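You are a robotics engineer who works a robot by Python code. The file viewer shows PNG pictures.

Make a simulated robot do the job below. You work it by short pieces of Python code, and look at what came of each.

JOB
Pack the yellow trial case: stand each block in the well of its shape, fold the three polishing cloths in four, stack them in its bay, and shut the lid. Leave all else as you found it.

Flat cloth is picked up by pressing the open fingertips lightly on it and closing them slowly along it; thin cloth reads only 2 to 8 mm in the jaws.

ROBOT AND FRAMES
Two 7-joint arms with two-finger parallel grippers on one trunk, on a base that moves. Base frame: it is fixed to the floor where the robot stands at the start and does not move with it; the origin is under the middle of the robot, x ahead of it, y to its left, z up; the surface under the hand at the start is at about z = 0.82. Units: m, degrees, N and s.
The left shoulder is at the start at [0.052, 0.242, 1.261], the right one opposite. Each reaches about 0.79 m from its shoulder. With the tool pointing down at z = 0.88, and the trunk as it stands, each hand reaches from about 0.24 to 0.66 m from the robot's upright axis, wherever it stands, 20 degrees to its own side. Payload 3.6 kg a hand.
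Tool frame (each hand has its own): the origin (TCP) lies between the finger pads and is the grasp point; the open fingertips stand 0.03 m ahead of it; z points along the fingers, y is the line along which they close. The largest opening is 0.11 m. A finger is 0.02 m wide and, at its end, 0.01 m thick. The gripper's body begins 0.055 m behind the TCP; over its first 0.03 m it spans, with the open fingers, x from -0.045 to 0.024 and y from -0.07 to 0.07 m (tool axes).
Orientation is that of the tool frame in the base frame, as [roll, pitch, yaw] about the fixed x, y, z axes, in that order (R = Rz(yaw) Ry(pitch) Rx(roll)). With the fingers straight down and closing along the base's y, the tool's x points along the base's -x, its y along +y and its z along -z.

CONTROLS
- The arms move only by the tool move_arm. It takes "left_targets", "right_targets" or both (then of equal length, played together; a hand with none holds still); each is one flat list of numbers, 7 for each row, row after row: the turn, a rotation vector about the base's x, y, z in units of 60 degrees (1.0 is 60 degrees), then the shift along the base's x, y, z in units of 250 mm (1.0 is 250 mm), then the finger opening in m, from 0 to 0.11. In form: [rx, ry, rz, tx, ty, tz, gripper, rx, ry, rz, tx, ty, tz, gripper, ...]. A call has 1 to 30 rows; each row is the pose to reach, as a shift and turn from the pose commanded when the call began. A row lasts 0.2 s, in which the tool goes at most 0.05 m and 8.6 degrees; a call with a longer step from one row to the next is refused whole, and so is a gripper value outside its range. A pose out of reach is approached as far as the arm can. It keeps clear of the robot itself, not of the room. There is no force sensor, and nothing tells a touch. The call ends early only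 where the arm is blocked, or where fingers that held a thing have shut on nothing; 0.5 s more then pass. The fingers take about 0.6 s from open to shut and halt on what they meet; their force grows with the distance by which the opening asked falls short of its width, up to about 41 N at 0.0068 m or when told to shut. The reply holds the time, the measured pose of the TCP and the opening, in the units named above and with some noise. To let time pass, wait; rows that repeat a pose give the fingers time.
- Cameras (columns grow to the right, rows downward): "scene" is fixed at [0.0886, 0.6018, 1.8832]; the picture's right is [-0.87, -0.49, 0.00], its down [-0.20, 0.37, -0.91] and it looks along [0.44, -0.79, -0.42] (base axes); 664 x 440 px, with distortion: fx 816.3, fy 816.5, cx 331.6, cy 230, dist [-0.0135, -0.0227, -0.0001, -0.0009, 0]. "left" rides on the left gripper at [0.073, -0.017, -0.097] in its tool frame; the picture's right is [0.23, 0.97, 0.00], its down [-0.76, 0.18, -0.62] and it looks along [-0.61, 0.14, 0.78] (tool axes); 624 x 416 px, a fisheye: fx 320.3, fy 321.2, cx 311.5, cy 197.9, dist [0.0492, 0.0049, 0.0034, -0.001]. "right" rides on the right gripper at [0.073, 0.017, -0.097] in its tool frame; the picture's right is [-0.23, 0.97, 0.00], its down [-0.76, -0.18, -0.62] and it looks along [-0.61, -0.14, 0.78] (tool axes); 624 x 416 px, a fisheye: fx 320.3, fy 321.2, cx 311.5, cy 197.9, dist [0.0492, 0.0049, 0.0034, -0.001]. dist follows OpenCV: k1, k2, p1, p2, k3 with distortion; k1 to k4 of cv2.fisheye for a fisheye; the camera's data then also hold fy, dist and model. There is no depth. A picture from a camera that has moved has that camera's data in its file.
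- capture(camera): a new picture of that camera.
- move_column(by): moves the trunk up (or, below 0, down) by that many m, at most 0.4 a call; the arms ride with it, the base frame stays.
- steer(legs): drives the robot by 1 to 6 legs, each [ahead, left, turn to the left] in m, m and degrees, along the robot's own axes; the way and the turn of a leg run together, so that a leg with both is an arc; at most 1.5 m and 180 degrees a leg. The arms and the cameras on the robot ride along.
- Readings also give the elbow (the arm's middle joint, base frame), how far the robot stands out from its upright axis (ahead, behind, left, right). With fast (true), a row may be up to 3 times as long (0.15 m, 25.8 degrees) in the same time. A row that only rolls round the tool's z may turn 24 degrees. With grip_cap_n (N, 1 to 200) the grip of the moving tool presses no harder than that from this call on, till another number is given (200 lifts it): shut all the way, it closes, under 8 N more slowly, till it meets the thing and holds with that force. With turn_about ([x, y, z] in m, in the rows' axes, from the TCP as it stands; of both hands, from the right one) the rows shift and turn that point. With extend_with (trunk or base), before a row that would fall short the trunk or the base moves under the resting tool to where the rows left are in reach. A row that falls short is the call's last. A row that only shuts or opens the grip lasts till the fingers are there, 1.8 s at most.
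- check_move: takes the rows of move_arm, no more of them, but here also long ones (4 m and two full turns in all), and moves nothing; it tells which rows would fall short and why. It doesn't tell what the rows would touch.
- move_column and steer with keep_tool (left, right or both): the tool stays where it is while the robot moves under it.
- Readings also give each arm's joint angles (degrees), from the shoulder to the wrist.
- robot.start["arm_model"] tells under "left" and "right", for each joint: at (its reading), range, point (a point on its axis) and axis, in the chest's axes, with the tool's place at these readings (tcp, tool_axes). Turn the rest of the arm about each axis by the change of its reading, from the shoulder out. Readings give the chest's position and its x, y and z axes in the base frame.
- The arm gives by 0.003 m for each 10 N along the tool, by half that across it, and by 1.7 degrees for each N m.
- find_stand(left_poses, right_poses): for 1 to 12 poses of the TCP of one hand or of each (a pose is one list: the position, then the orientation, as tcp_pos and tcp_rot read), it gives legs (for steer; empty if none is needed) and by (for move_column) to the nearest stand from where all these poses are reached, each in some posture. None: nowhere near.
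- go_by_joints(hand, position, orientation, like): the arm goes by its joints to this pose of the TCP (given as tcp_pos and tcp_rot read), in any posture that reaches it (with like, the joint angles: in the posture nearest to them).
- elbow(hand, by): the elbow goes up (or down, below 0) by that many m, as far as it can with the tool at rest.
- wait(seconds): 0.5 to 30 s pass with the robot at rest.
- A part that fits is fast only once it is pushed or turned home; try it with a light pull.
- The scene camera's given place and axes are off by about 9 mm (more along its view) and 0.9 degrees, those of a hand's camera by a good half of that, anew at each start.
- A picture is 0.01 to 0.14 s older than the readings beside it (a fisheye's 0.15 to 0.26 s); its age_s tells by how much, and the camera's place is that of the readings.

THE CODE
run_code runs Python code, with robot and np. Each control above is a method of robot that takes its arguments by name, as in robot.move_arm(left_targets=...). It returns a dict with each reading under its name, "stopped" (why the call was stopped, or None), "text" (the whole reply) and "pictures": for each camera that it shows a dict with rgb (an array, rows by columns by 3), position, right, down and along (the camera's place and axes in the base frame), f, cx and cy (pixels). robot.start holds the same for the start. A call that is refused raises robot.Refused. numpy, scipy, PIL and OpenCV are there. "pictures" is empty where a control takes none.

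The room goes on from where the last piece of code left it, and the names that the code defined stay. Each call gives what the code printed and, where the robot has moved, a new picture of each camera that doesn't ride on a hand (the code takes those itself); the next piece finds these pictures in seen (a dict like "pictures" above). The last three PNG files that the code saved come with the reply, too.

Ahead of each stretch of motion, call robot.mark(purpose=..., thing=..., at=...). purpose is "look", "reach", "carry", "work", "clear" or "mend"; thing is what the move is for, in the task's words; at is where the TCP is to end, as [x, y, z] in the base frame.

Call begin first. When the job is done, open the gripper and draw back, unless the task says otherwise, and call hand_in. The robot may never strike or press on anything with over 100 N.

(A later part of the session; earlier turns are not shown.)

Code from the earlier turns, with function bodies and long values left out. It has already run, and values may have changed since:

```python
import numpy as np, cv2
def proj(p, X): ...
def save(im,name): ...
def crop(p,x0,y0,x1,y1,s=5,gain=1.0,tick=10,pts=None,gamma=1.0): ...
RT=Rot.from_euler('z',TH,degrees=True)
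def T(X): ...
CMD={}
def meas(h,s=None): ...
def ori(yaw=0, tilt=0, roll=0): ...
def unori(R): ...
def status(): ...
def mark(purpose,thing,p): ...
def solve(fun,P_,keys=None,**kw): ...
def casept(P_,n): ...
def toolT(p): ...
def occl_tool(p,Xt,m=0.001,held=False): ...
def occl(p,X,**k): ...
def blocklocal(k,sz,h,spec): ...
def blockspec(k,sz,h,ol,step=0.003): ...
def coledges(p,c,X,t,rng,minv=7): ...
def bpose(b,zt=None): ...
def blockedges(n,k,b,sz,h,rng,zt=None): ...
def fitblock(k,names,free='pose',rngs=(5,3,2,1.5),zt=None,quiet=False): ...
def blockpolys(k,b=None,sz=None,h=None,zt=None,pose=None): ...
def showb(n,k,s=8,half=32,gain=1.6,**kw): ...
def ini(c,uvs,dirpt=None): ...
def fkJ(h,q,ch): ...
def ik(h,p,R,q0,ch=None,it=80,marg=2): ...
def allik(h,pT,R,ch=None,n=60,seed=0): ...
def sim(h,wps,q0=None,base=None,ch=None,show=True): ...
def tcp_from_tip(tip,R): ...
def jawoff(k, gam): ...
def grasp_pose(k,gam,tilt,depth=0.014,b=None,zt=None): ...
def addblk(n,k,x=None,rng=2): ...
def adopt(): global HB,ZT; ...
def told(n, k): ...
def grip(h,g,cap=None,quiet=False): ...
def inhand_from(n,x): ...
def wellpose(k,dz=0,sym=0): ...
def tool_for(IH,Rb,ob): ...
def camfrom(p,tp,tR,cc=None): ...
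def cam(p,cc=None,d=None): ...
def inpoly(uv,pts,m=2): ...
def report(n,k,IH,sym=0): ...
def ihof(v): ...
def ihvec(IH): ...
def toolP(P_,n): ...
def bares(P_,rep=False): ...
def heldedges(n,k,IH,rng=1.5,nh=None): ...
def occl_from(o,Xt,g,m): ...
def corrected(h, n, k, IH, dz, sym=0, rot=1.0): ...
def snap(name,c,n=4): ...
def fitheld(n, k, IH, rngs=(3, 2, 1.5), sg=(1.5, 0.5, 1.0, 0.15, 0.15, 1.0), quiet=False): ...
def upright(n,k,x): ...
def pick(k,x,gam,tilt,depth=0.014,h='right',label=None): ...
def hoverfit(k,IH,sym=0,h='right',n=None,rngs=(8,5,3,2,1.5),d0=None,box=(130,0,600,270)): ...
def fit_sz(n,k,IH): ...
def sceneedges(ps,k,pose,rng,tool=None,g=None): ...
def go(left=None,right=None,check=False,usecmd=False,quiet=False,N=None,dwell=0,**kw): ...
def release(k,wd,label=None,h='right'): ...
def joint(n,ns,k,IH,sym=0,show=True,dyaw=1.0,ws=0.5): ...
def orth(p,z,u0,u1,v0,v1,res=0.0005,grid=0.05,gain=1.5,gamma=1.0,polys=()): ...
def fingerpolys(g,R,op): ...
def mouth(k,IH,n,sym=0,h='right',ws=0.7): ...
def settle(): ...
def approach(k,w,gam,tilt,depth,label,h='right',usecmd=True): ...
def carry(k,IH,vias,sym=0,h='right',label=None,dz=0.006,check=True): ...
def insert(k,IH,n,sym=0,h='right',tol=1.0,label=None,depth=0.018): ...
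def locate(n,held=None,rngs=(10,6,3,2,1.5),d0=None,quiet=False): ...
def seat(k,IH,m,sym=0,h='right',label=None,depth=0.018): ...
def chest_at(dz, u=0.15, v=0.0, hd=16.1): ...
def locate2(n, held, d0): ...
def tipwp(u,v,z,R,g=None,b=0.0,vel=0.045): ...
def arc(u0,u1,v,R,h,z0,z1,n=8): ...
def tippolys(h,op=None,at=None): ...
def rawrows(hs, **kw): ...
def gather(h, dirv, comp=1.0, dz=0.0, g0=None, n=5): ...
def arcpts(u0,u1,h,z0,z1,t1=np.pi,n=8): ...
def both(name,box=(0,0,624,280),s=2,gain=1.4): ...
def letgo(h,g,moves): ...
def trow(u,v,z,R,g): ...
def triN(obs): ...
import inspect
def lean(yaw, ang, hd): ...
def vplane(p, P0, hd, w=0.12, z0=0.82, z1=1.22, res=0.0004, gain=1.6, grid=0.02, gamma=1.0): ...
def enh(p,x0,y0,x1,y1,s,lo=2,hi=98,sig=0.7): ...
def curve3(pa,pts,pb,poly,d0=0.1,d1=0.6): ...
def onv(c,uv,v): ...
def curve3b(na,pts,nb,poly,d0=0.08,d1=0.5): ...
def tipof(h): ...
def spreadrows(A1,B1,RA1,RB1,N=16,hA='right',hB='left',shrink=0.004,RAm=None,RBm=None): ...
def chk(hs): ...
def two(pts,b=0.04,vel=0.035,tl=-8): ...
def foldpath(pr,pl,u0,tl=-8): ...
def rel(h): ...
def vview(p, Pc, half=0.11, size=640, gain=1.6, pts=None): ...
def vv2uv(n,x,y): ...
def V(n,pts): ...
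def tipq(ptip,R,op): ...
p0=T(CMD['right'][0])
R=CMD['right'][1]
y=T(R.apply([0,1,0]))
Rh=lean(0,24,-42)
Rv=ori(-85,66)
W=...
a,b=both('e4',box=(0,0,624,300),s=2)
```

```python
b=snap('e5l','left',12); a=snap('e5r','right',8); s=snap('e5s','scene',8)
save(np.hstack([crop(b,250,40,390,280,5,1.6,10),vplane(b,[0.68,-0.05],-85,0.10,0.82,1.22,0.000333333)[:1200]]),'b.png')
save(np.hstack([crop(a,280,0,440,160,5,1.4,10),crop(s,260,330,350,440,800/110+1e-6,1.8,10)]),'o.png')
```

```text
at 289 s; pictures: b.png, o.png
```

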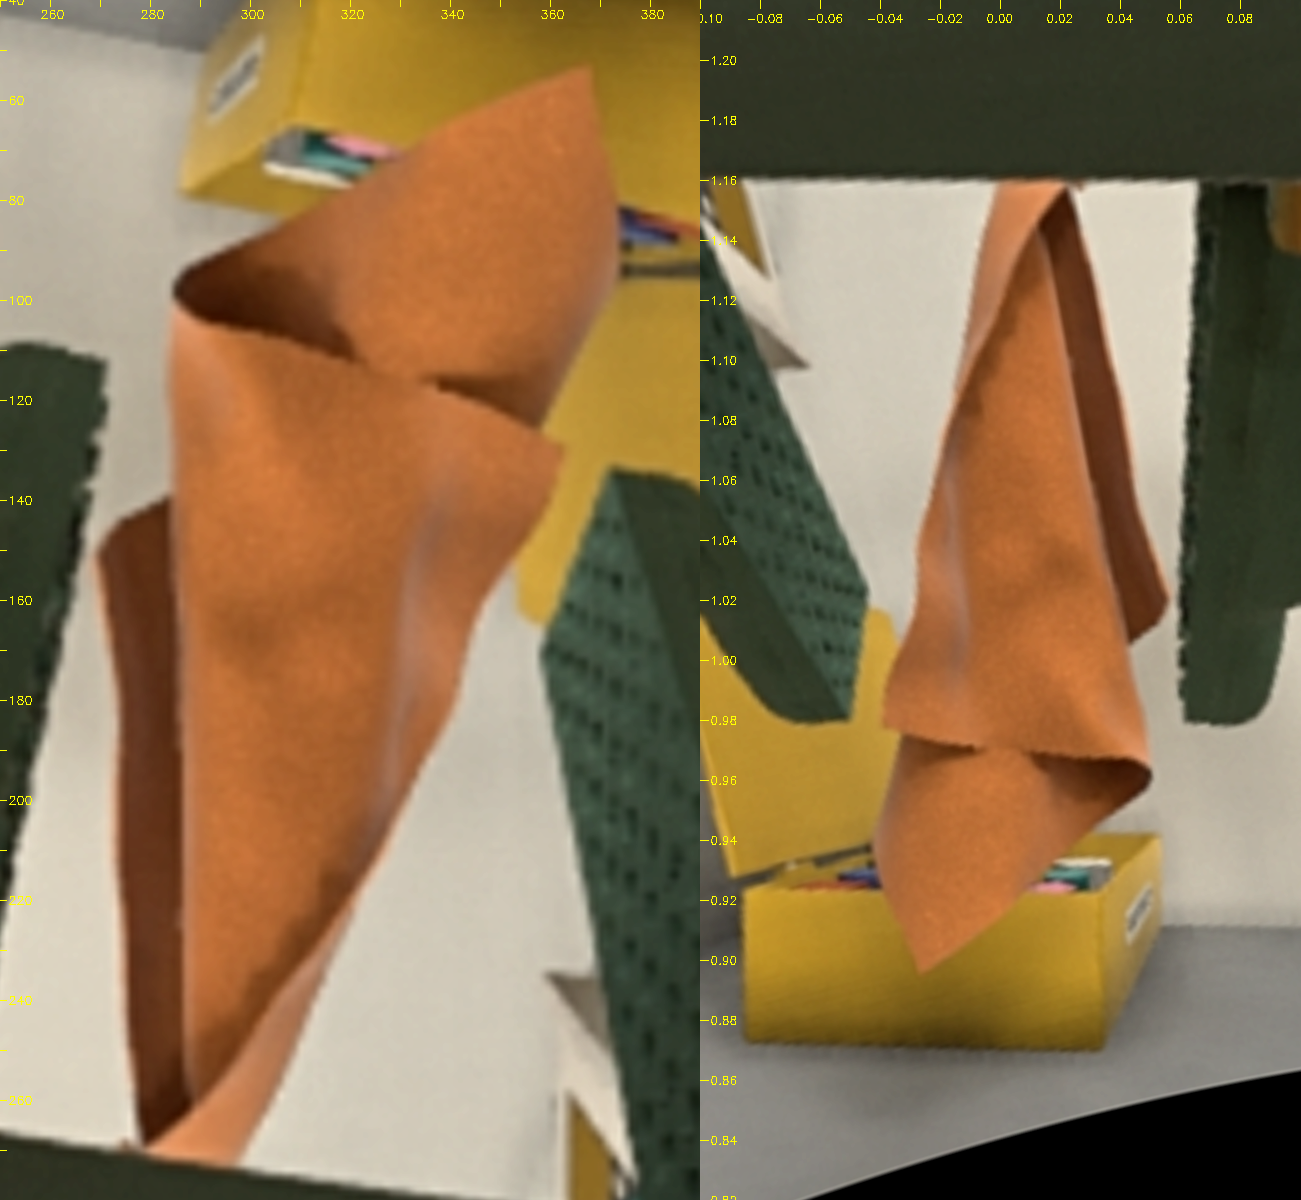

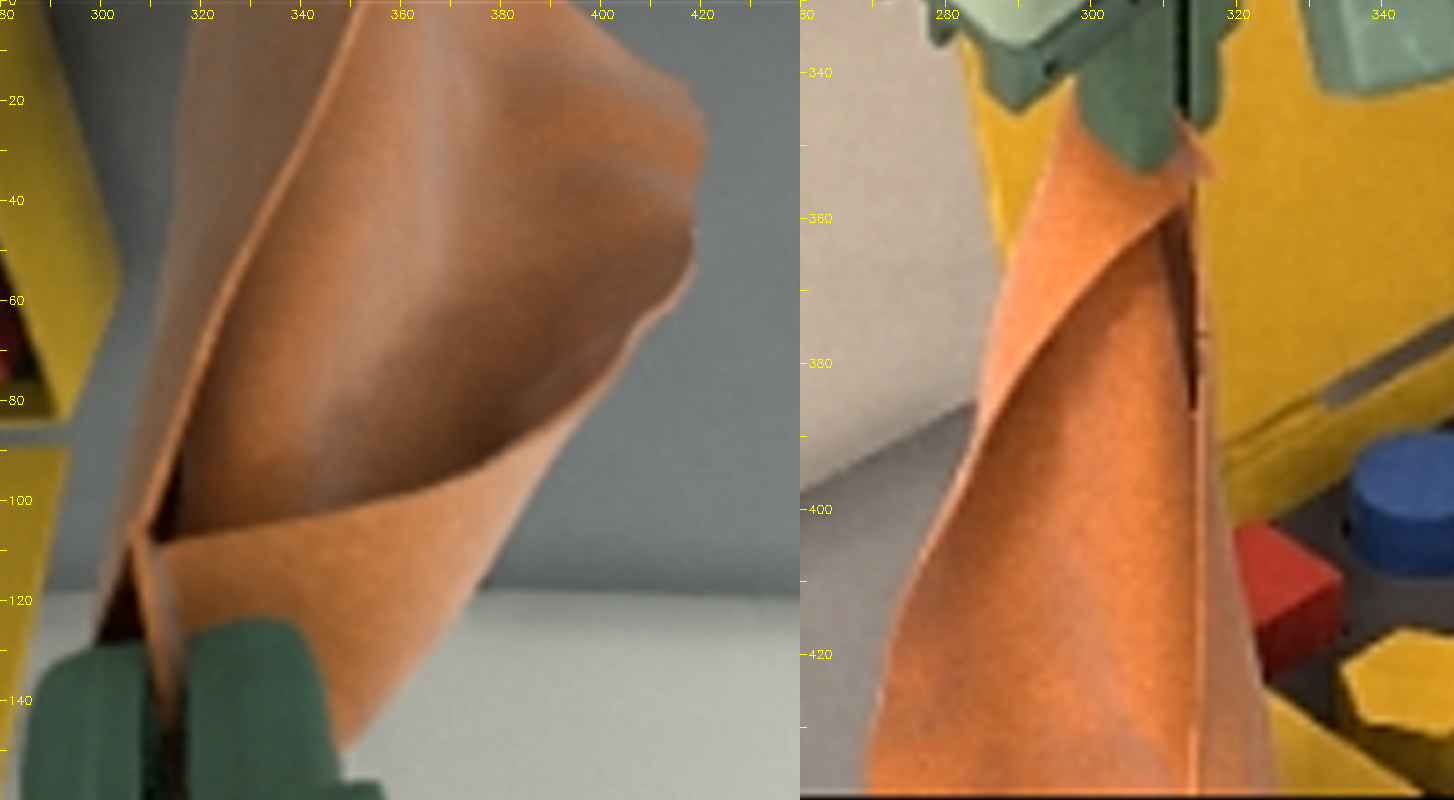

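```python
h2r=[(309,104),(316,84),(325,58),(335,39),(345,18),(353,1)]
h2l=[(278,268),(276,250),(273.5,220),(273,185),(271,165),(269.5,151)]
h2s=[(314,356),(315,375),(314.5,400),(314,420),(313.7,439)]
print(curve3b('e5r',h2r,'e5l',h2l)); print(curve3b('e5r',h2r,'e5s',h2s)); print(curve3b('e5l',h2l,'e5s',h2s,0.2,0.5))
h1r=[(330,105),(355,99),(378,91),(398,78),(410,63),(418,50),(421,27)]
h1l=[(279,268),(292,259),(305,240),(318,222),(330,200),(342,177),(347,160),(358,143),(363,129)]
print(curve3b('e5r',h1r,'e5l',h1l))
cb=cam(b); At=np.array([0.665,-0.085,1.205])
for v in np.arange(-0.12,-0.03,0.015):
    X=onv(cb,(269.5,151),v); print(np.round(X,4),round(np.linalg.norm(X-At),4),np.round(onv(cb,(285,150),v),4))
```

```text
[[ 0.6639 -0.0953  1.1783  0.1475]
 [ 0.6606 -0.0932  1.1668  0.0936]
 [ 0.656  -0.0904  1.1504  0.1397]
 [ 0.6527 -0.0864  1.137   0.141 ]
 [ 0.6487 -0.0822  1.1204  0.0723]
 [ 0.6448 -0.0785  1.106   0.1133]]
[[ 0.6697 -0.0984  1.1716  0.071 ]
 [ 0.6661 -0.0961  1.1596  0.0532]
 [ 0.664  -0.0945  1.1381  0.0365]
 [ 0.6588 -0.0894  1.1264  0.0329]
 [ 0.6546 -0.085   1.1084  0.0365]
 [ 0.6514 -0.0815  1.0908  0.0617]]
[[ 0.6635 -0.0926  1.1777  0.0468]
 [ 0.6557 -0.0869  1.1489  0.0434]
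 [ 0.6445 -0.0751  1.1044  0.0393]
 [ 0.6358 -0.0668  1.0598  0.6021]
 [ 0.6306 -0.0787  1.0395 12.467 ]
 [ 0.6265 -0.0862  1.0247 20.9761]]
[[ 0.6801 -0.091   1.1615  0.4525]
 [ 0.6801 -0.0773  1.1572  3.0781]
 [ 0.6789 -0.0647  1.1522  4.5554]
 [ 0.6754 -0.0535  1.1455  3.3597]
 [ 0.668  -0.0466  1.1417  0.0753]
 [ 0.682  -0.0418  1.1068  0.2038]
 [ 0.7037 -0.0382  1.0361  0.2346]]
[ 0.6287 -0.12    1.0291] 0.183 [ 0.6481 -0.12    1.0245]
[ 0.6277 -0.105   1.0271] 0.1828 [ 0.6464 -0.105   1.0227]
[ 0.6267 -0.09    1.0251] 0.1839 [ 0.6447 -0.09    1.0209]
[ 0.6258 -0.075   1.0232] 0.1863 [ 0.643 -0.075  1.019]
[ 0.6248 -0.06    1.0212] 0.1898 [ 0.6413 -0.06    1.0172]
[ 0.6238 -0.045   1.0192] 0.1945 [ 0.6396 -0.045   1.0154]
at 289 s; pictures: none, as the robot has not moved
```

```python
Rv=ori(-62,56)
W=dict(left=[tipwp(0.600,-0.005,1.06,Rv,0.026)])
sim('left',W['left']); sim('left',W['left']+[tipwp(0.637,-0.078,1.035,ori(-58,62),0.026)])
if go(**W,check=True):
    mark('reach','orange polishing cloth',tcp_from_tip([0.600,-0.005,1.06],Rv))
    r=go(**W,usecmd=True); settle(); 
    b=snap('e6l','left',12)
    save(np.hstack([crop(b,220,0,480,280,4,1.6,10)]),'b.png')
```

```text
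sim err 0.0002 q [ 126.   34. -110.  127.   70.  -28.   57.] elbow [0.445 0.426 1.259] min v 0.426
sim err 0.0001 q [ 108.   22. -100.  117.   50.  -39.   74.] elbow [0.497 0.37  1.186] min v 0.37
6 rows: every row is in reach
left T [0.5873 0.0161 1.0773] ypr [-62.3  56.1   0.6] g 0.0274 elb [0.45  0.433 1.235] q [120.5, 35.2, -103.9, 127.6, 73.1, -34.6, 54.7]
right T [ 0.656  -0.0776  1.2327] ypr [  2.6  17.6 -16.4] g 0.0019 elb [ 0.494 -0.291  1.351] q [143.5, 20.8, -99.9, 88.5, 158.0, -135.6, 118.9]
t 291.1 chest [0.2174 0.0073 1.1517] stopped None
at 292 s; pictures: scene, b.png
```

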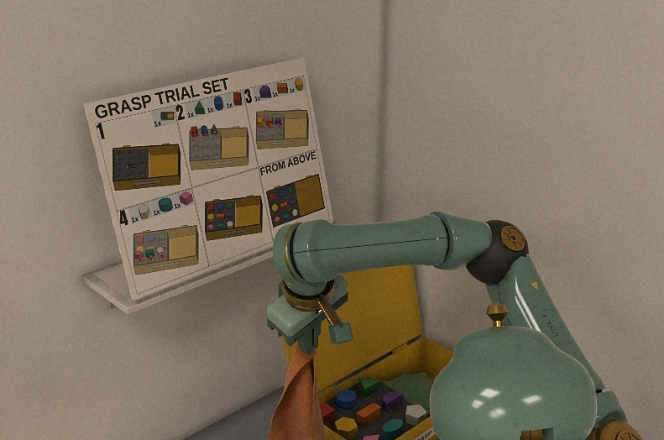

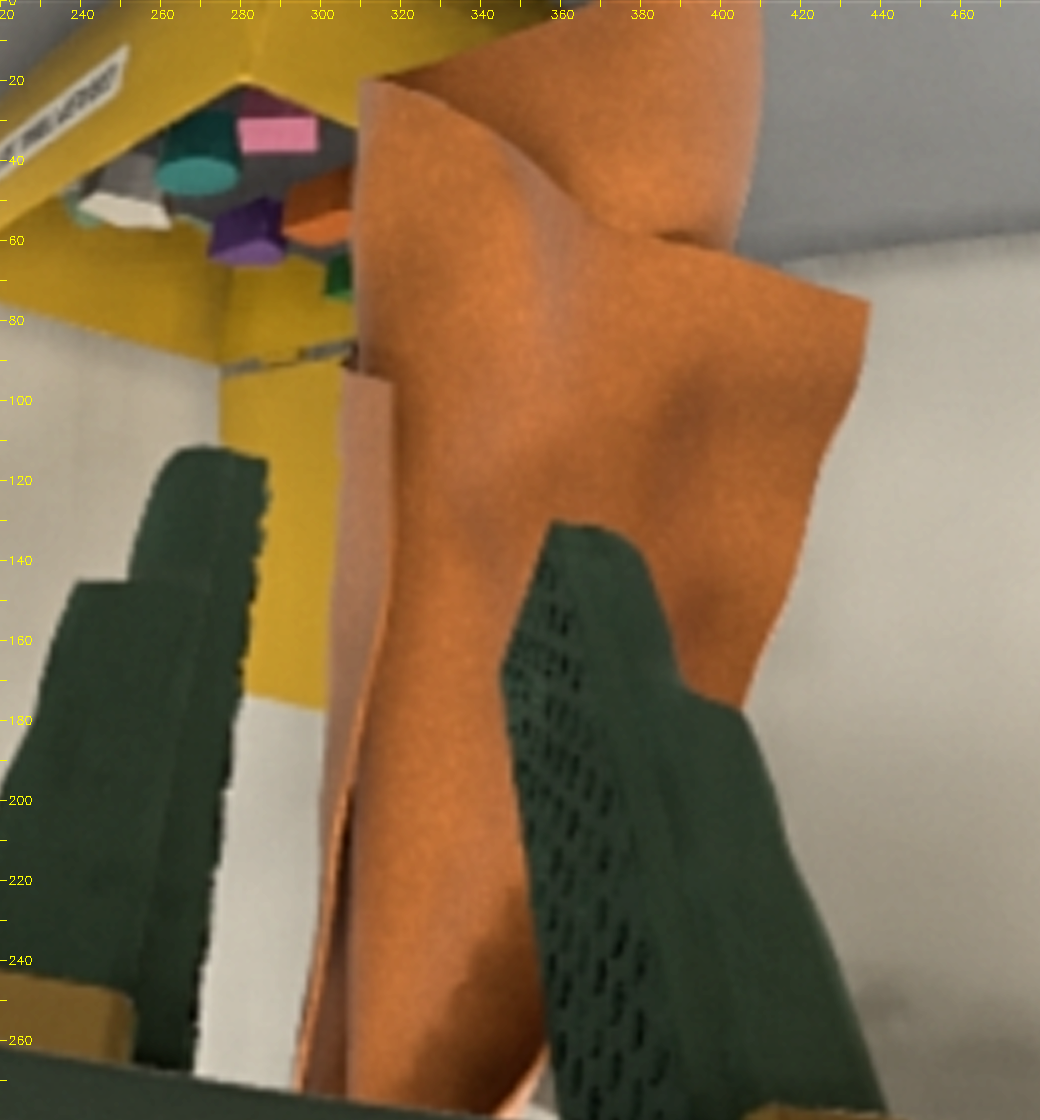

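```python
print(triN([('e5l',(269.5,151)),('e6l',(317.5,96))]))
print(triN([('e5l',(285,100)),('e6l',(311,20))]),triN([('e5l',(363,129)),('e6l',(437.5,75.5))]))
print(curve3b('e6l',[(317.5,96),(318,120),(317,145),(312,175),(306,205),(301,240),(295,270)],'e5l',[(269.5,151),(271,165),(273,185),(273.5,220),(276,250),(278,268)]))
print(curve3b('e6l',[(317.5,96),(311,93.5),(306,91)],'e5l',[(269.5,151),(274,144),(284,139)]))
print(curve3b('e6l',[(310,40),(309,80),(308,140),(307.5,200),(307,240),(306.5,270)],'e5l',[(284,110),(284.5,140),(286,180),(287,220),(287,255)]))
print(curve3b('e6l',[(320,21),(335,28),(350,40),(368,56),(400,62),(420,70)],'e5l',[(285,101),(292,105),(310,109),(325,113),(340,118),(355,125),(363,129)]))
print(cam(b)['position'])
```

```text
(array([ 0.6269, -0.057 ,  1.024 ]), [(1.5, 3.3), (-2.6, -6.0)])
(array([ 0.6339, -0.0911,  0.9631]), [(0.1, 0.2), (-0.2, -0.3)]) (array([ 0.7183, -0.039 ,  0.98  ]), [(1.1, 2.8), (-1.4, -3.9)])
[[ 0.6266 -0.0526  1.0283  0.0712]
 [ 0.6305 -0.0533  1.0418  0.0453]
 [ 0.6345 -0.0554  1.0561  0.0626]
 [ 0.6381 -0.0601  1.0744  0.1119]
 [ 0.6421 -0.0663  1.0941  0.0462]
 [ 0.6479 -0.073   1.1192  0.1096]
 [ 0.6546 -0.0833  1.1448  0.174 ]]
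[[ 0.6294 -0.0569  1.0271  7.203 ]
 [ 0.628  -0.0624  1.0253  4.3962]
 [ 0.6264 -0.0661  1.0238  1.9201]]
[[ 0.6357 -0.0896  0.9794  0.1003]
 [ 0.6417 -0.0902  1.0082  0.0406]
 [ 0.6513 -0.0918  1.0503  0.1669]
 [ 0.6604 -0.0917  1.0934  0.1519]
 [ 0.6662 -0.0911  1.1237  0.1091]
 [ 0.6704 -0.0903  1.1478  0.091 ]]
[[ 0.6367 -0.0829  0.9654  0.0829]
 [ 0.6476 -0.0786  0.9676  0.1432]
 [ 0.6666 -0.0836  0.968   0.0675]
 [ 0.6929 -0.0903  0.9696  0.096 ]
 [ 0.7068 -0.0669  0.9731  0.0838]
 [ 0.7188 -0.0552  0.9767  0.0595]]
[0.5242 0.1021 1.0732]
at 292 s; pictures: none, as the robot has not moved
```

```python
print(triN([('e5l',(272.5,146)),('e6l',(317.5,96))]))
Rv=ori(-70,64); d=T(Rv.apply([0,0,1])); p=np.array([0.6345,-0.073,1.037])
W=dict(left=[tipwp(*(p-0.035*d),Rv,0.026,0.012),tipwp(*p,Rv,0.026,0,0.02)])
sim('left',W['left'])
if go(**W,check=True):
    mark('reach','orange polishing cloth',tcp_from_tip(p,Rv))
    r=go(**W,usecmd=True); settle(); 
    b=snap('e7l','left',6)
    save(np.hstack([crop(b,220,0,460,280,4,1.6,10)]),'b.png')
    tp,tR=meas('left'); tpT=T(tp); tRT=RT.inv()*tR; cb=cam(b)
    print(proj(cb,np.array([[0.627,-0.056,1.026],[0.6305,-0.053,1.042],[0.6345,-0.0554,1.056]])),np.round(tRT.inv().apply(np.array([[0.627,-0.056,1.026],[0.6305,-0.053,1.042],[0.6345,-0.0554,1.056]])-tpT),4))
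```

```text
(array([ 0.6306, -0.0643,  1.0205]), [(2.1, 4.7), (-3.5, -8.4)])
sim err 0.0002 q [ 110.   25. -103.  113.   67.  -20.   41.] elbow [0.49  0.386 1.189] min v 0.386
5 rows: every row is in reach
left T [ 0.6242 -0.048   1.0502] ypr [-69.9  64.1  -0.2] g 0.0274 elb [0.489 0.387 1.188] q [109.3, 25.1, -102.6, 112.9, 67.3, -20.5, 40.5]
right T [ 0.656  -0.0773  1.2327] ypr [  2.6  17.6 -16.4] g 0.0019 elb [ 0.494 -0.291  1.351] q [143.5, 20.8, -99.9, 88.5, 158.0, -135.6, 118.9]
t 293.0 chest [0.2175 0.0074 1.1517] stopped None
[[328.2104 114.7476]
 [331.3825 162.2469]
 [329.5879 199.4784]] [[ 0.0181 -0.0004  0.0181]
 [ 0.0044  0.0039  0.0097]
 [-0.0098  0.0069  0.0068]]
at 294 s; pictures: scene, b.png
```

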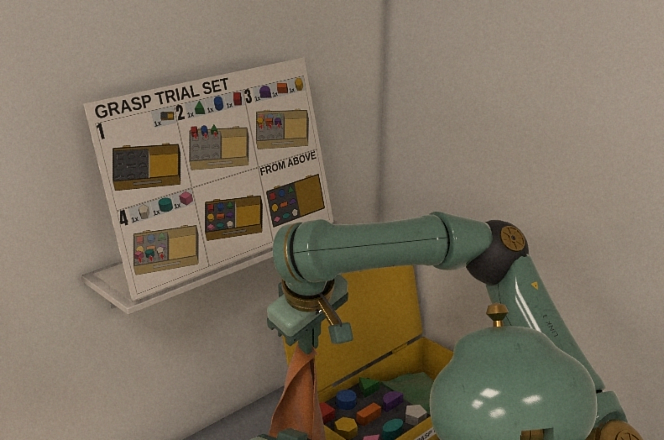

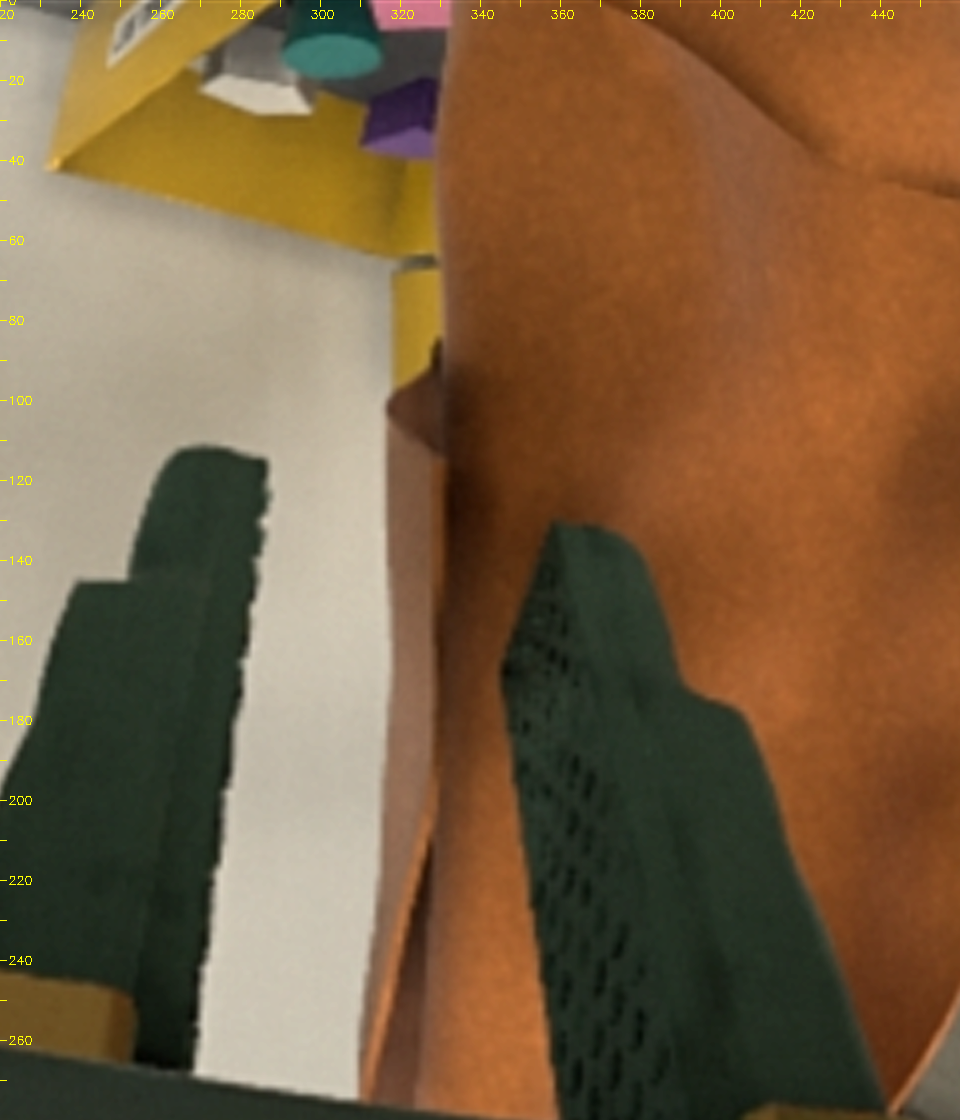

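```python
mark('work','orange polishing cloth',T(CMD['left'][0]))
p0=T(CMD['left'][0]); R=CMD['left'][1]; y=T(R.apply([0,1,0]))
r=rawrows({'left':[(p0+0.001*y,R,0.014),(p0+0.002*y,R,0.0),(p0+0.002*y,R,0.0),(p0+0.002*y,R,0.0),(p0+0.002*y,R,0.0)]},grip_cap_n=20)
status()
b=snap('e8l','left',6)
save(np.hstack([crop(b,220,0,460,280,4,1.6,10)]),'b.png')
print(np.linalg.norm(tipof('left')-tipof('right')))
```

```text
left T [ 0.6265 -0.0471  1.0504] ypr [-69.6  64.   -0.4] g 0.0019 elb [0.489 0.387 1.19 ] q [109.8, 25.0, -103.1, 112.4, 68.1, -19.7, 39.7]
right T [ 0.6562 -0.0775  1.2326] ypr [  2.6  17.6 -16.4] g 0.0019 elb [ 0.494 -0.291  1.351] q [143.5, 20.8, -99.9, 88.5, 158.0, -135.6, 118.9]
t 295.8 chest [0.2176 0.0073 1.1516] stopped None
0.17089185020691877
at 296 s; pictures: scene, b.png
```

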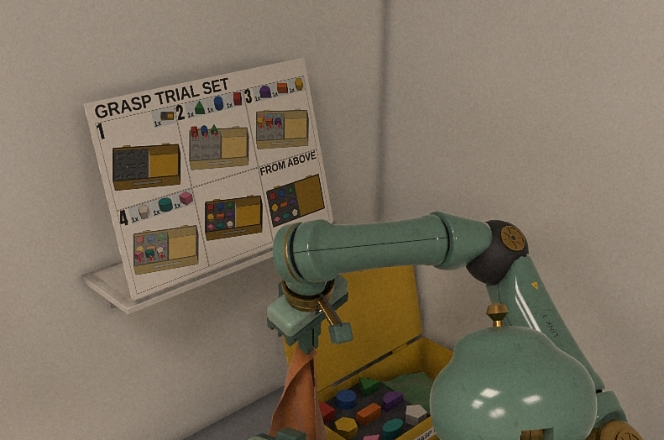

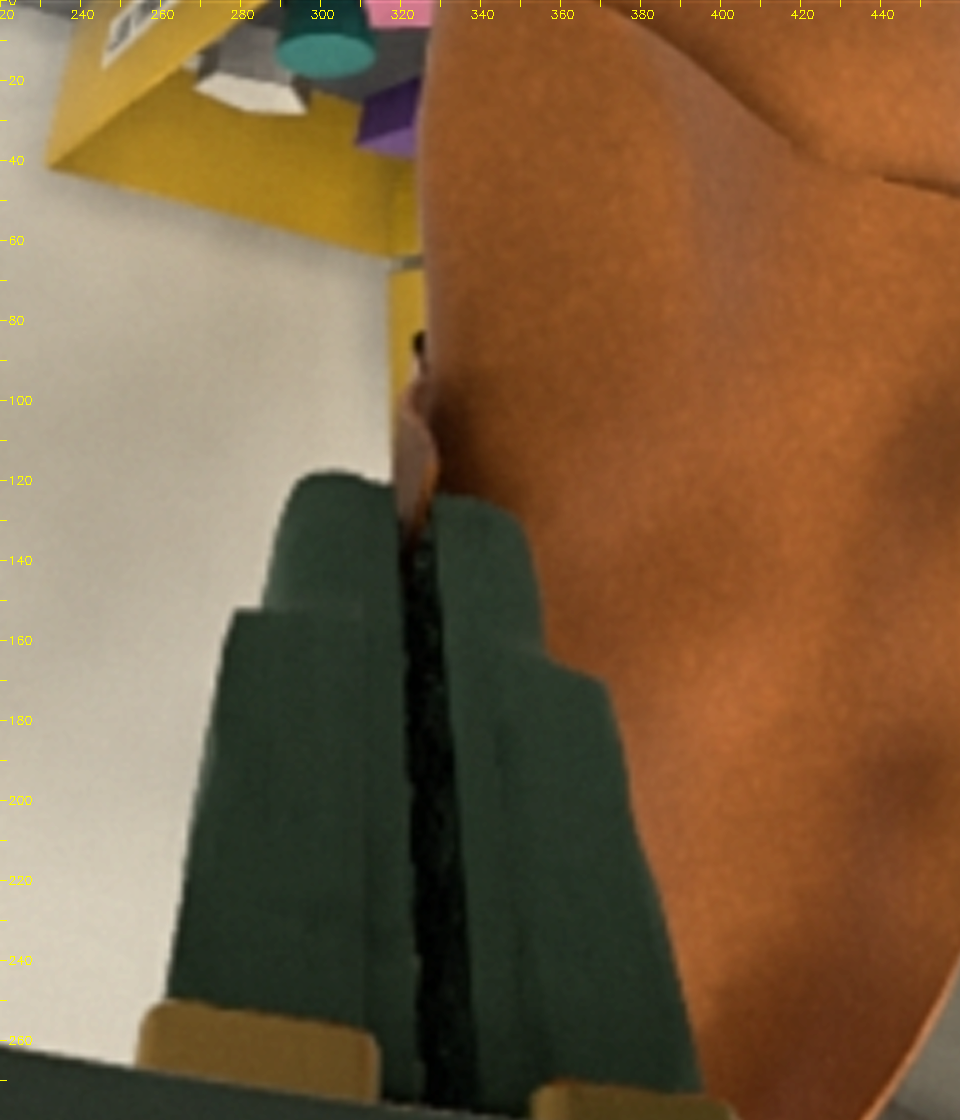

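```python
src=inspect.getsource(spreadrows).replace('min(1,s_*2.5)','s_').replace('def spreadrows','def spreadrows2'); exec(src)
hs=spreadrows2([0.73,-0.124,1.115],[0.73,0.084,1.115],ori(90,-8,-17),ori(-90,-10,15),N=16)
ok=chk(hs)
Rr1,Rl1=ori(90,-25,0),ori(-90,-22,0)
print([round(np.degrees(((l[1]*Rl1.inv())*(r_[1]*Rr1.inv()).inv()).magnitude())) for l,r_ in zip(hs['left'],hs['right'])])
if ok:
    mark('work','orange polishing cloth',hs['left'][-1][0])
    r=rawrows(hs); status(); settle()
    a,b=both('e9',box=(0,0,624,300),s=2)
```

```text
every row is in reach
right max step 0.011 6.3
left max step 0.013 5.3
[137, 131, 123, 115, 107, 98, 90, 82, 73, 65, 57, 49, 42, 36, 32, 30]
left T [0.7218 0.0789 1.1439] ypr [-90. -10.  15.] g 0.0019 elb [0.47  0.254 1.324] q [136.8, 0.7, -114.5, 66.6, 146.1, -101.6, -8.2]
right T [ 0.7217 -0.1202  1.1439] ypr [ 89.9  -7.9 -17. ] g 0.0019 elb [ 0.545 -0.339  1.227] q [115.3, 31.4, -78.5, 91.5, 137.9, -139.7, 26.1]
t 299.5 chest [0.2175 0.0074 1.1522] stopped None
at 300 s; pictures: scene, b.png
```

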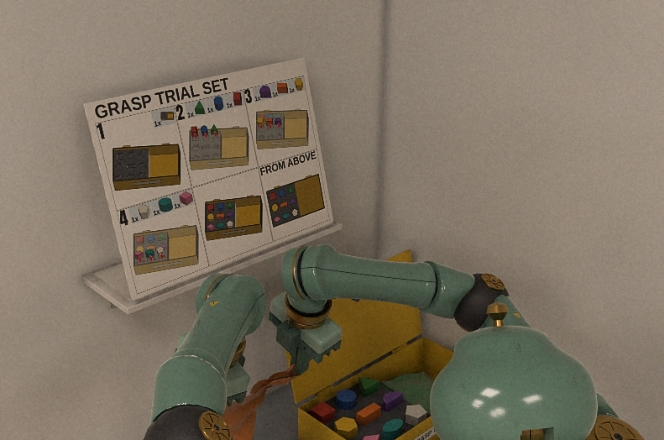

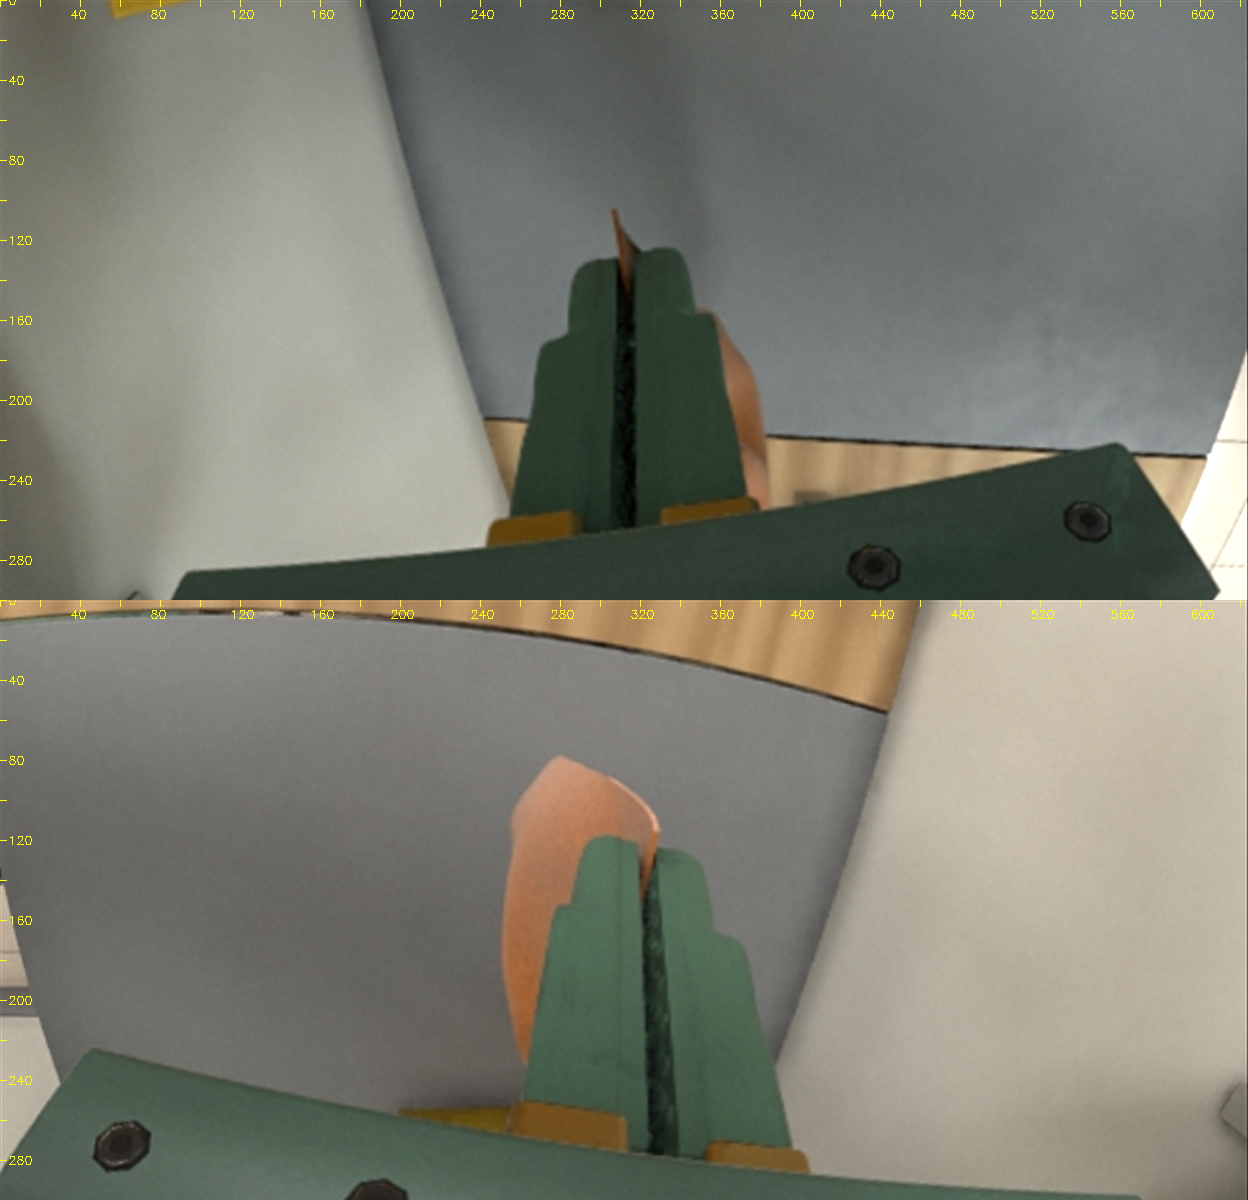

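```python
s=snap('e10s','scene',12); a=snap('e10r','right',6); b=snap('e10l','left',6); status()
save(crop(s,205,345,325,440,11,2.0,10),'b.png')
save(np.hstack([crop(a,260,60,440,280,4,1.4,10),crop(b,220,60,400,280,4,1.4,10)]),'o.png')
```

```text
left T [0.7216 0.0785 1.1436] ypr [-90. -10.  15.] g 0.0019 elb [0.47  0.254 1.324] q [136.7, 0.7, -114.6, 66.6, 146.0, -101.5, -8.2]
right T [ 0.7216 -0.1205  1.144 ] ypr [ 89.8  -7.8 -17. ] g 0.0019 elb [ 0.545 -0.339  1.227] q [115.3, 31.4, -78.5, 91.6, 137.9, -139.7, 26.1]
t 300.0 chest [0.2174 0.0071 1.1522] stopped None
at 301 s; pictures: b.png, o.png
```

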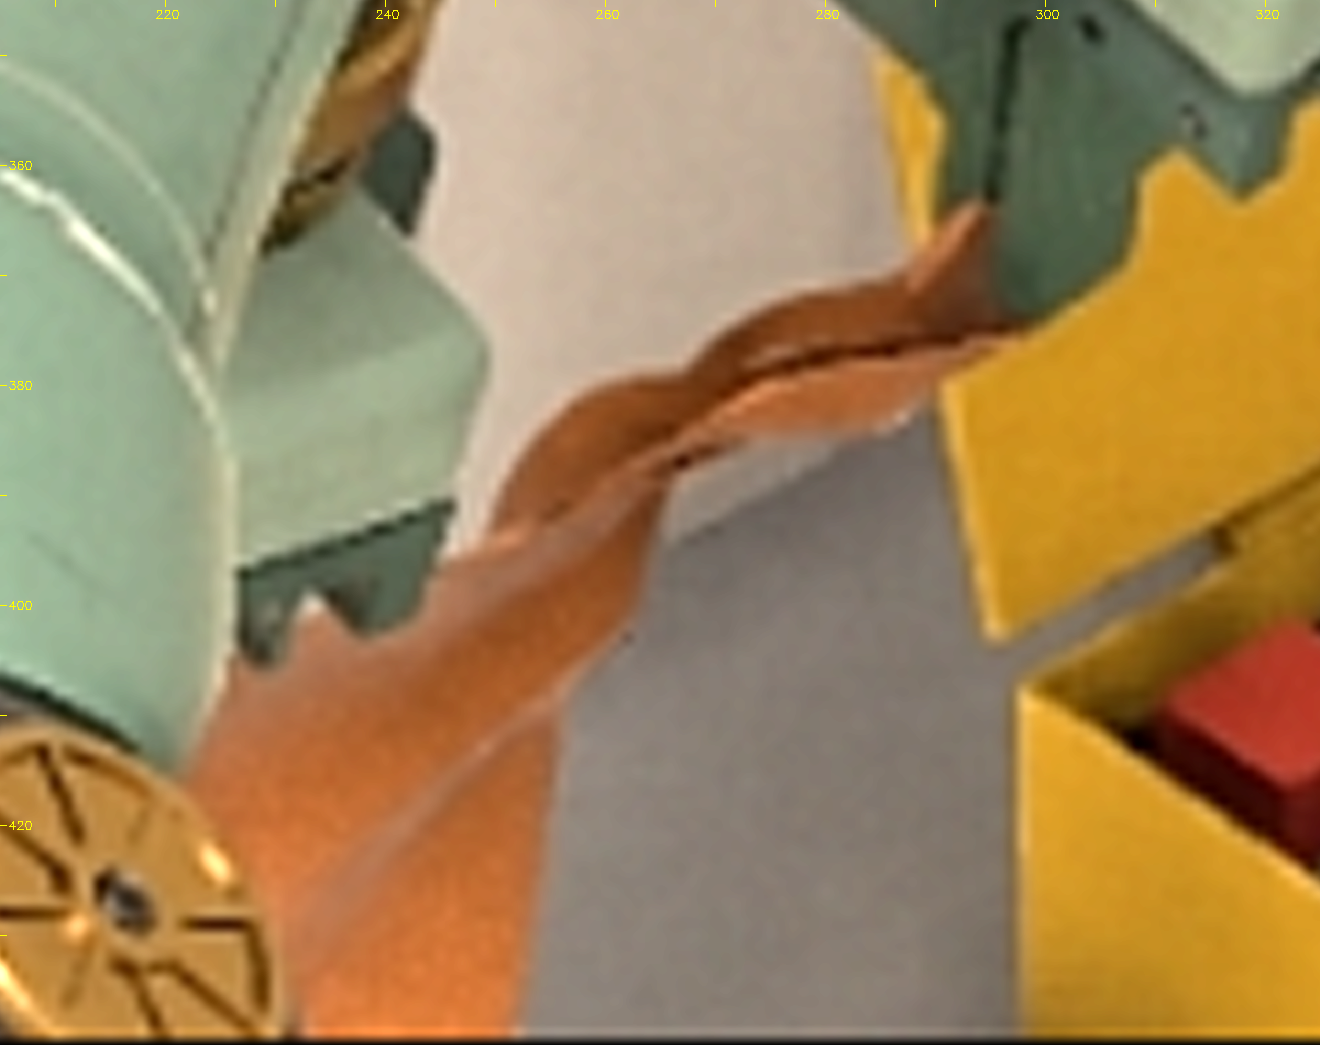

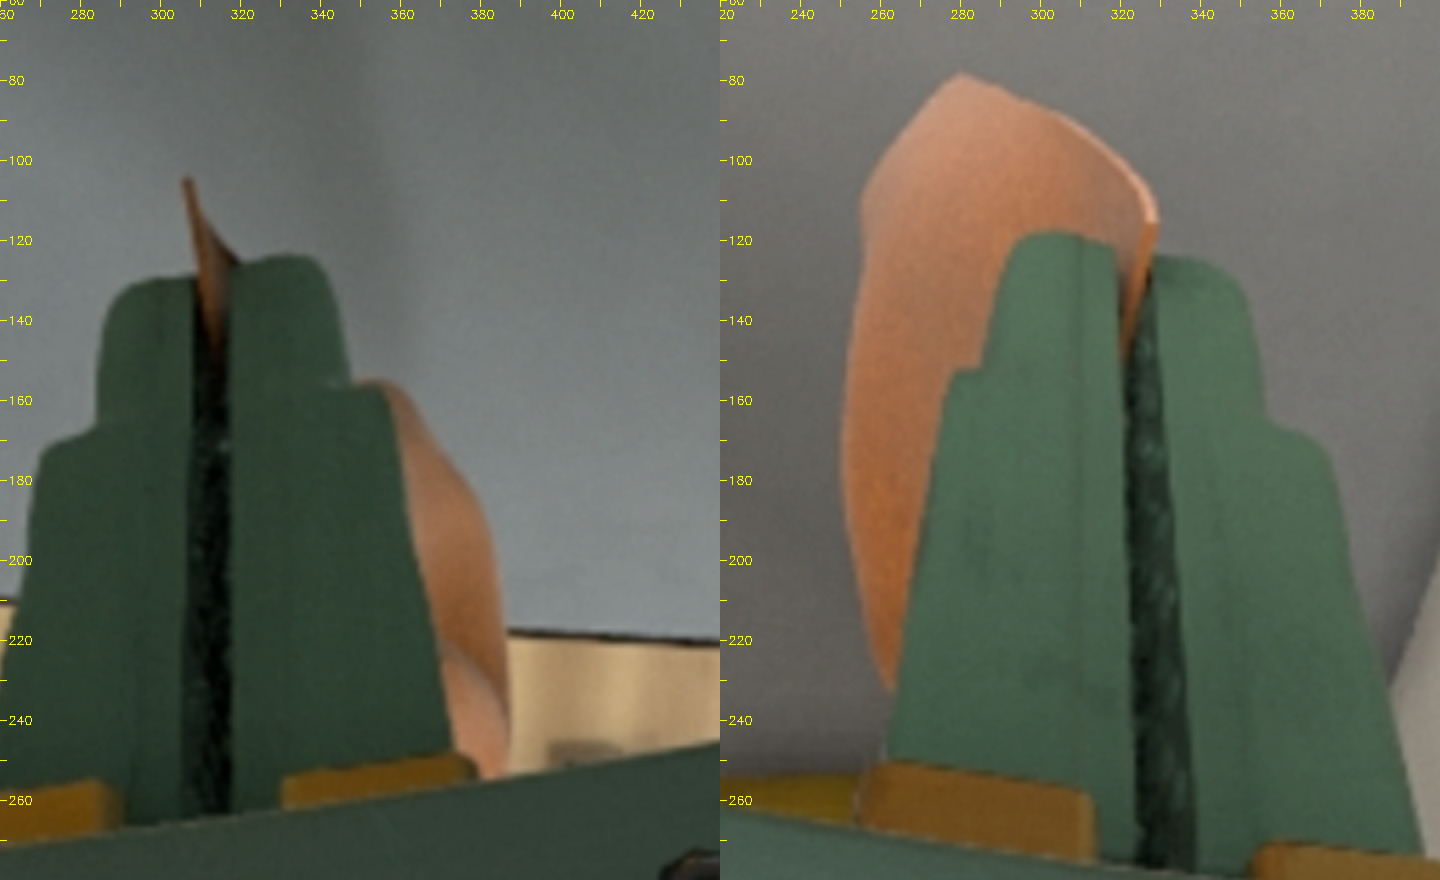

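```python
for RL in [ori(-90,-25,20),ori(-90,-15,25),ori(-105,-25,22),ori(-120,-30,15)]:
    print(np.round(unori(RL)),end=' '); sim('left',[tipwp(0.66,0.08,1.20,RL,0.0)])
for RR in [ori(90,55),ori(85,64),ori(75,60)]:
    print(np.round(unori(RR)),end=' '); sim('right',[tipwp(0.66,-0.03,1.035,RR,0.0)]); sim('right',[tipwp(0.66,-0.03,1.035,RR,0.0),tipwp(0.64,-0.15,1.0,RR,0.0)])
```

```text
[-90. -25.  20.] sim err 0.0 q [ 153.   -4. -116.   75.  156. -115.    0.] elbow [0.411 0.225 1.388] min v 0.225
[-90. -15.  25.] sim err 0.0 q [ 154.    5. -112.   84.  147. -103.    1.] elbow [0.407 0.269 1.393] min v 0.261
[-105.  -25.   22.] sim err 0.0 q [ 152.    4. -110.   86.  144. -106.  -11.] elbow [0.412 0.268 1.389] min v 0.258
[-120.  -30.   15.] sim err 0.0 q [ 150.    5. -107.   86.  143. -110.  -22.] elbow [0.419 0.271 1.382] min v 0.257
[90. 55.  0.] sim err 0.0 q [ 64.  41. -37. 108. 125. -88.  -5.] elbow [ 0.493 -0.399  1.02 ] min v -0.399
sim err 0.0 q [ 47.  59. -25. 110. 139. -89. -22.] elbow [ 0.412 -0.478  1.027] min v -0.478
[85. 64.  0.] sim err 0.0 q [ 54.  42. -31. 113. 119. -77.  -9.] elbow [ 0.466 -0.409  0.992] min v -0.411
sim err 0.0 q [ 34.  59. -15. 113. 138. -79. -29.] elbow [ 0.383 -0.483  1.007] min v -0.483
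[75. 60.  0.] sim err 0.0 q [ 56.  46. -35. 121. 106. -73.   7.] elbow [ 0.465 -0.423  1.007] min v -0.423
sim err 0.0 q [ 32.  66. -17. 121. 125. -66. -20.] elbow [ 0.368 -0.503  1.035] min v -0.503
at 301 s; pictures: none, as the robot has not moved
```

```python
RL=ori(-95,-25,20); RR=ori(88,60)
hs=spreadrows2([0.66,-0.015,1.035],[0.66,0.09,1.20],RR,RL,N=11,shrink=0.006)
if chk(hs):
    mark('mend','orange polishing cloth',hs['right'][-1][0])
    r=rawrows(hs)
    p0=T(CMD['right'][0]); d=T(RR.apply([0,0,1]))
    r=rawrows({'right':[(p0,RR,0.04),(p0-0.012*d,RR,0.04)]})
    r=go(right=[tipwp(0.655,-0.07,1.04,ori(88,62),0.04,0.03),tipwp(0.645,-0.13,1.005,ori(86,66),0.04)],usecmd=True); settle()
```

```text
every row is in reach
right max step 0.016 7.4
left max step 0.013 1.8
left T [0.648  0.0783 1.2259] ypr [-94.9 -24.9  19.9] g 0.0019 elb [0.417 0.251 1.385] q [151.1, 1.2, -111.1, 79.5, 151.2, -115.5, -0.9]
right T [ 0.643  -0.1575  1.0179] ypr [86.8 65.9 -0.9] g 0.0399 elb [ 0.396 -0.467  0.994] q [36.8, 54.5, -16.6, 111.9, 135.8, -80.0, -27.0]
t 306.8 chest [0.217  0.007  1.1526] stopped None
at 307 s; pictures: scene
```

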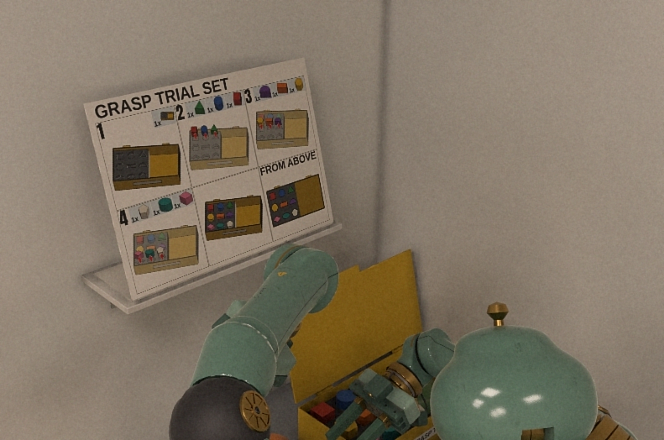

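```python
a,b=both('e11',box=(0,0,624,300),s=2); s=snap('e11s','scene',4)
```

```text
at 308 s; pictures: b.png
```

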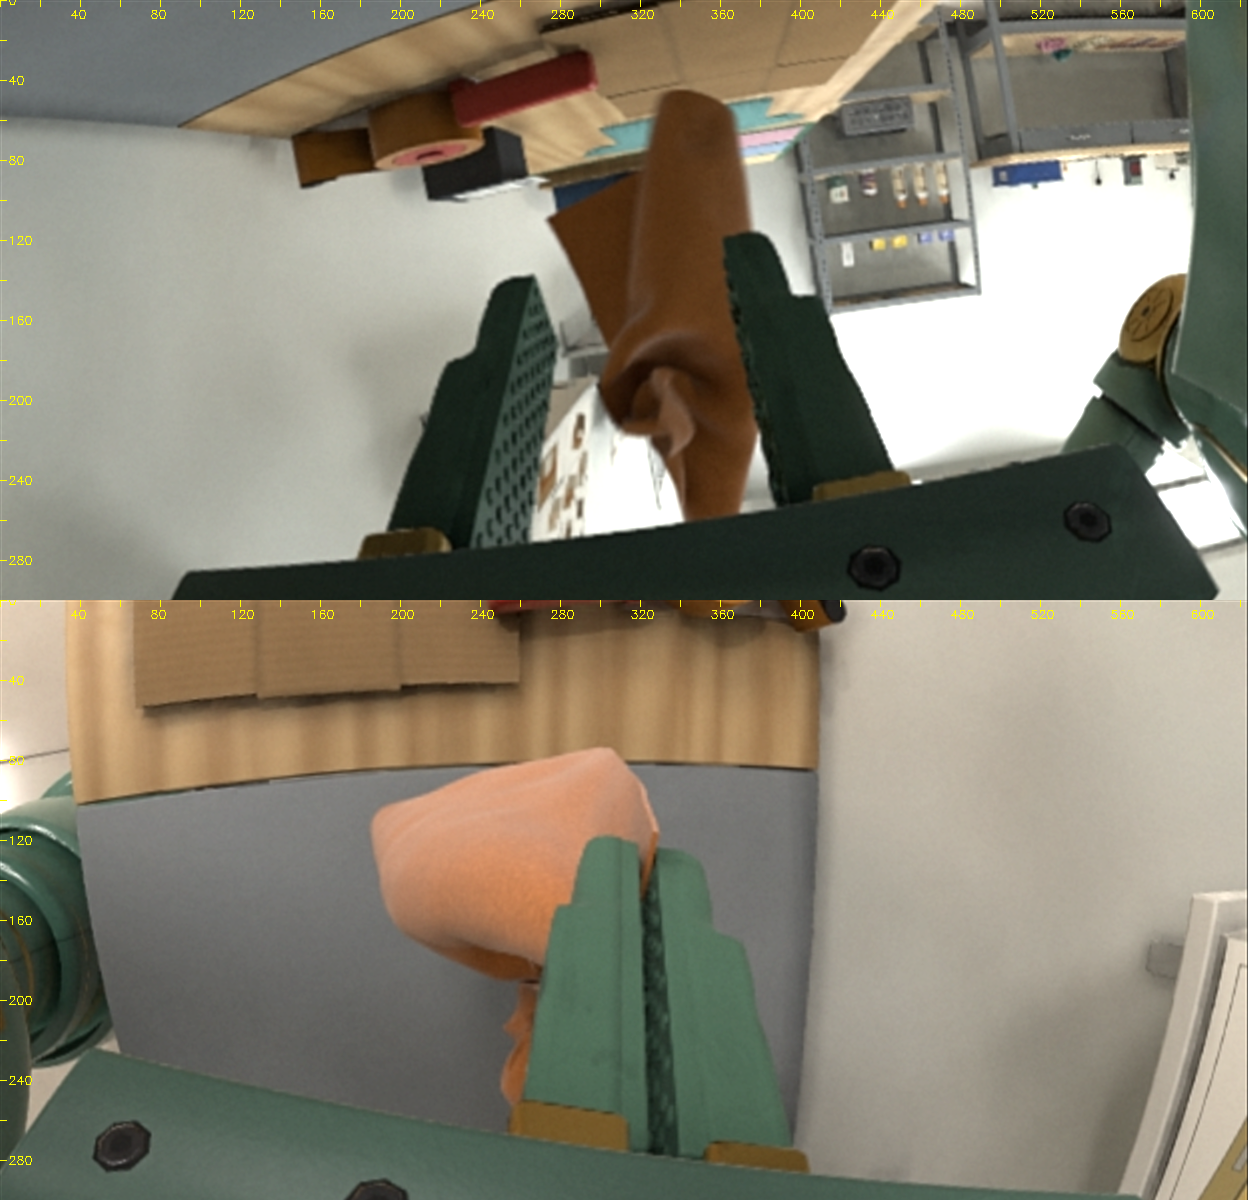

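```python
a=snap('e12r','right',12); b=snap('e12l','left',8); s=snap('e12s','scene',8)
save(np.hstack([crop(a,260,30,400,270,5,2.6,10,gamma=0.8),vplane(a,[0.645,0.04],88,0.10,0.82,1.22,0.000333333,gain=2.6,gamma=0.8)[:1200]]),'b.png')
save(np.hstack([crop(b,170,60,350,270,4,1.1,10),crop(s,255,335,360,440,8,2.0,10)]),'o.png')
```

```text
at 308 s; pictures: b.png, o.png
```

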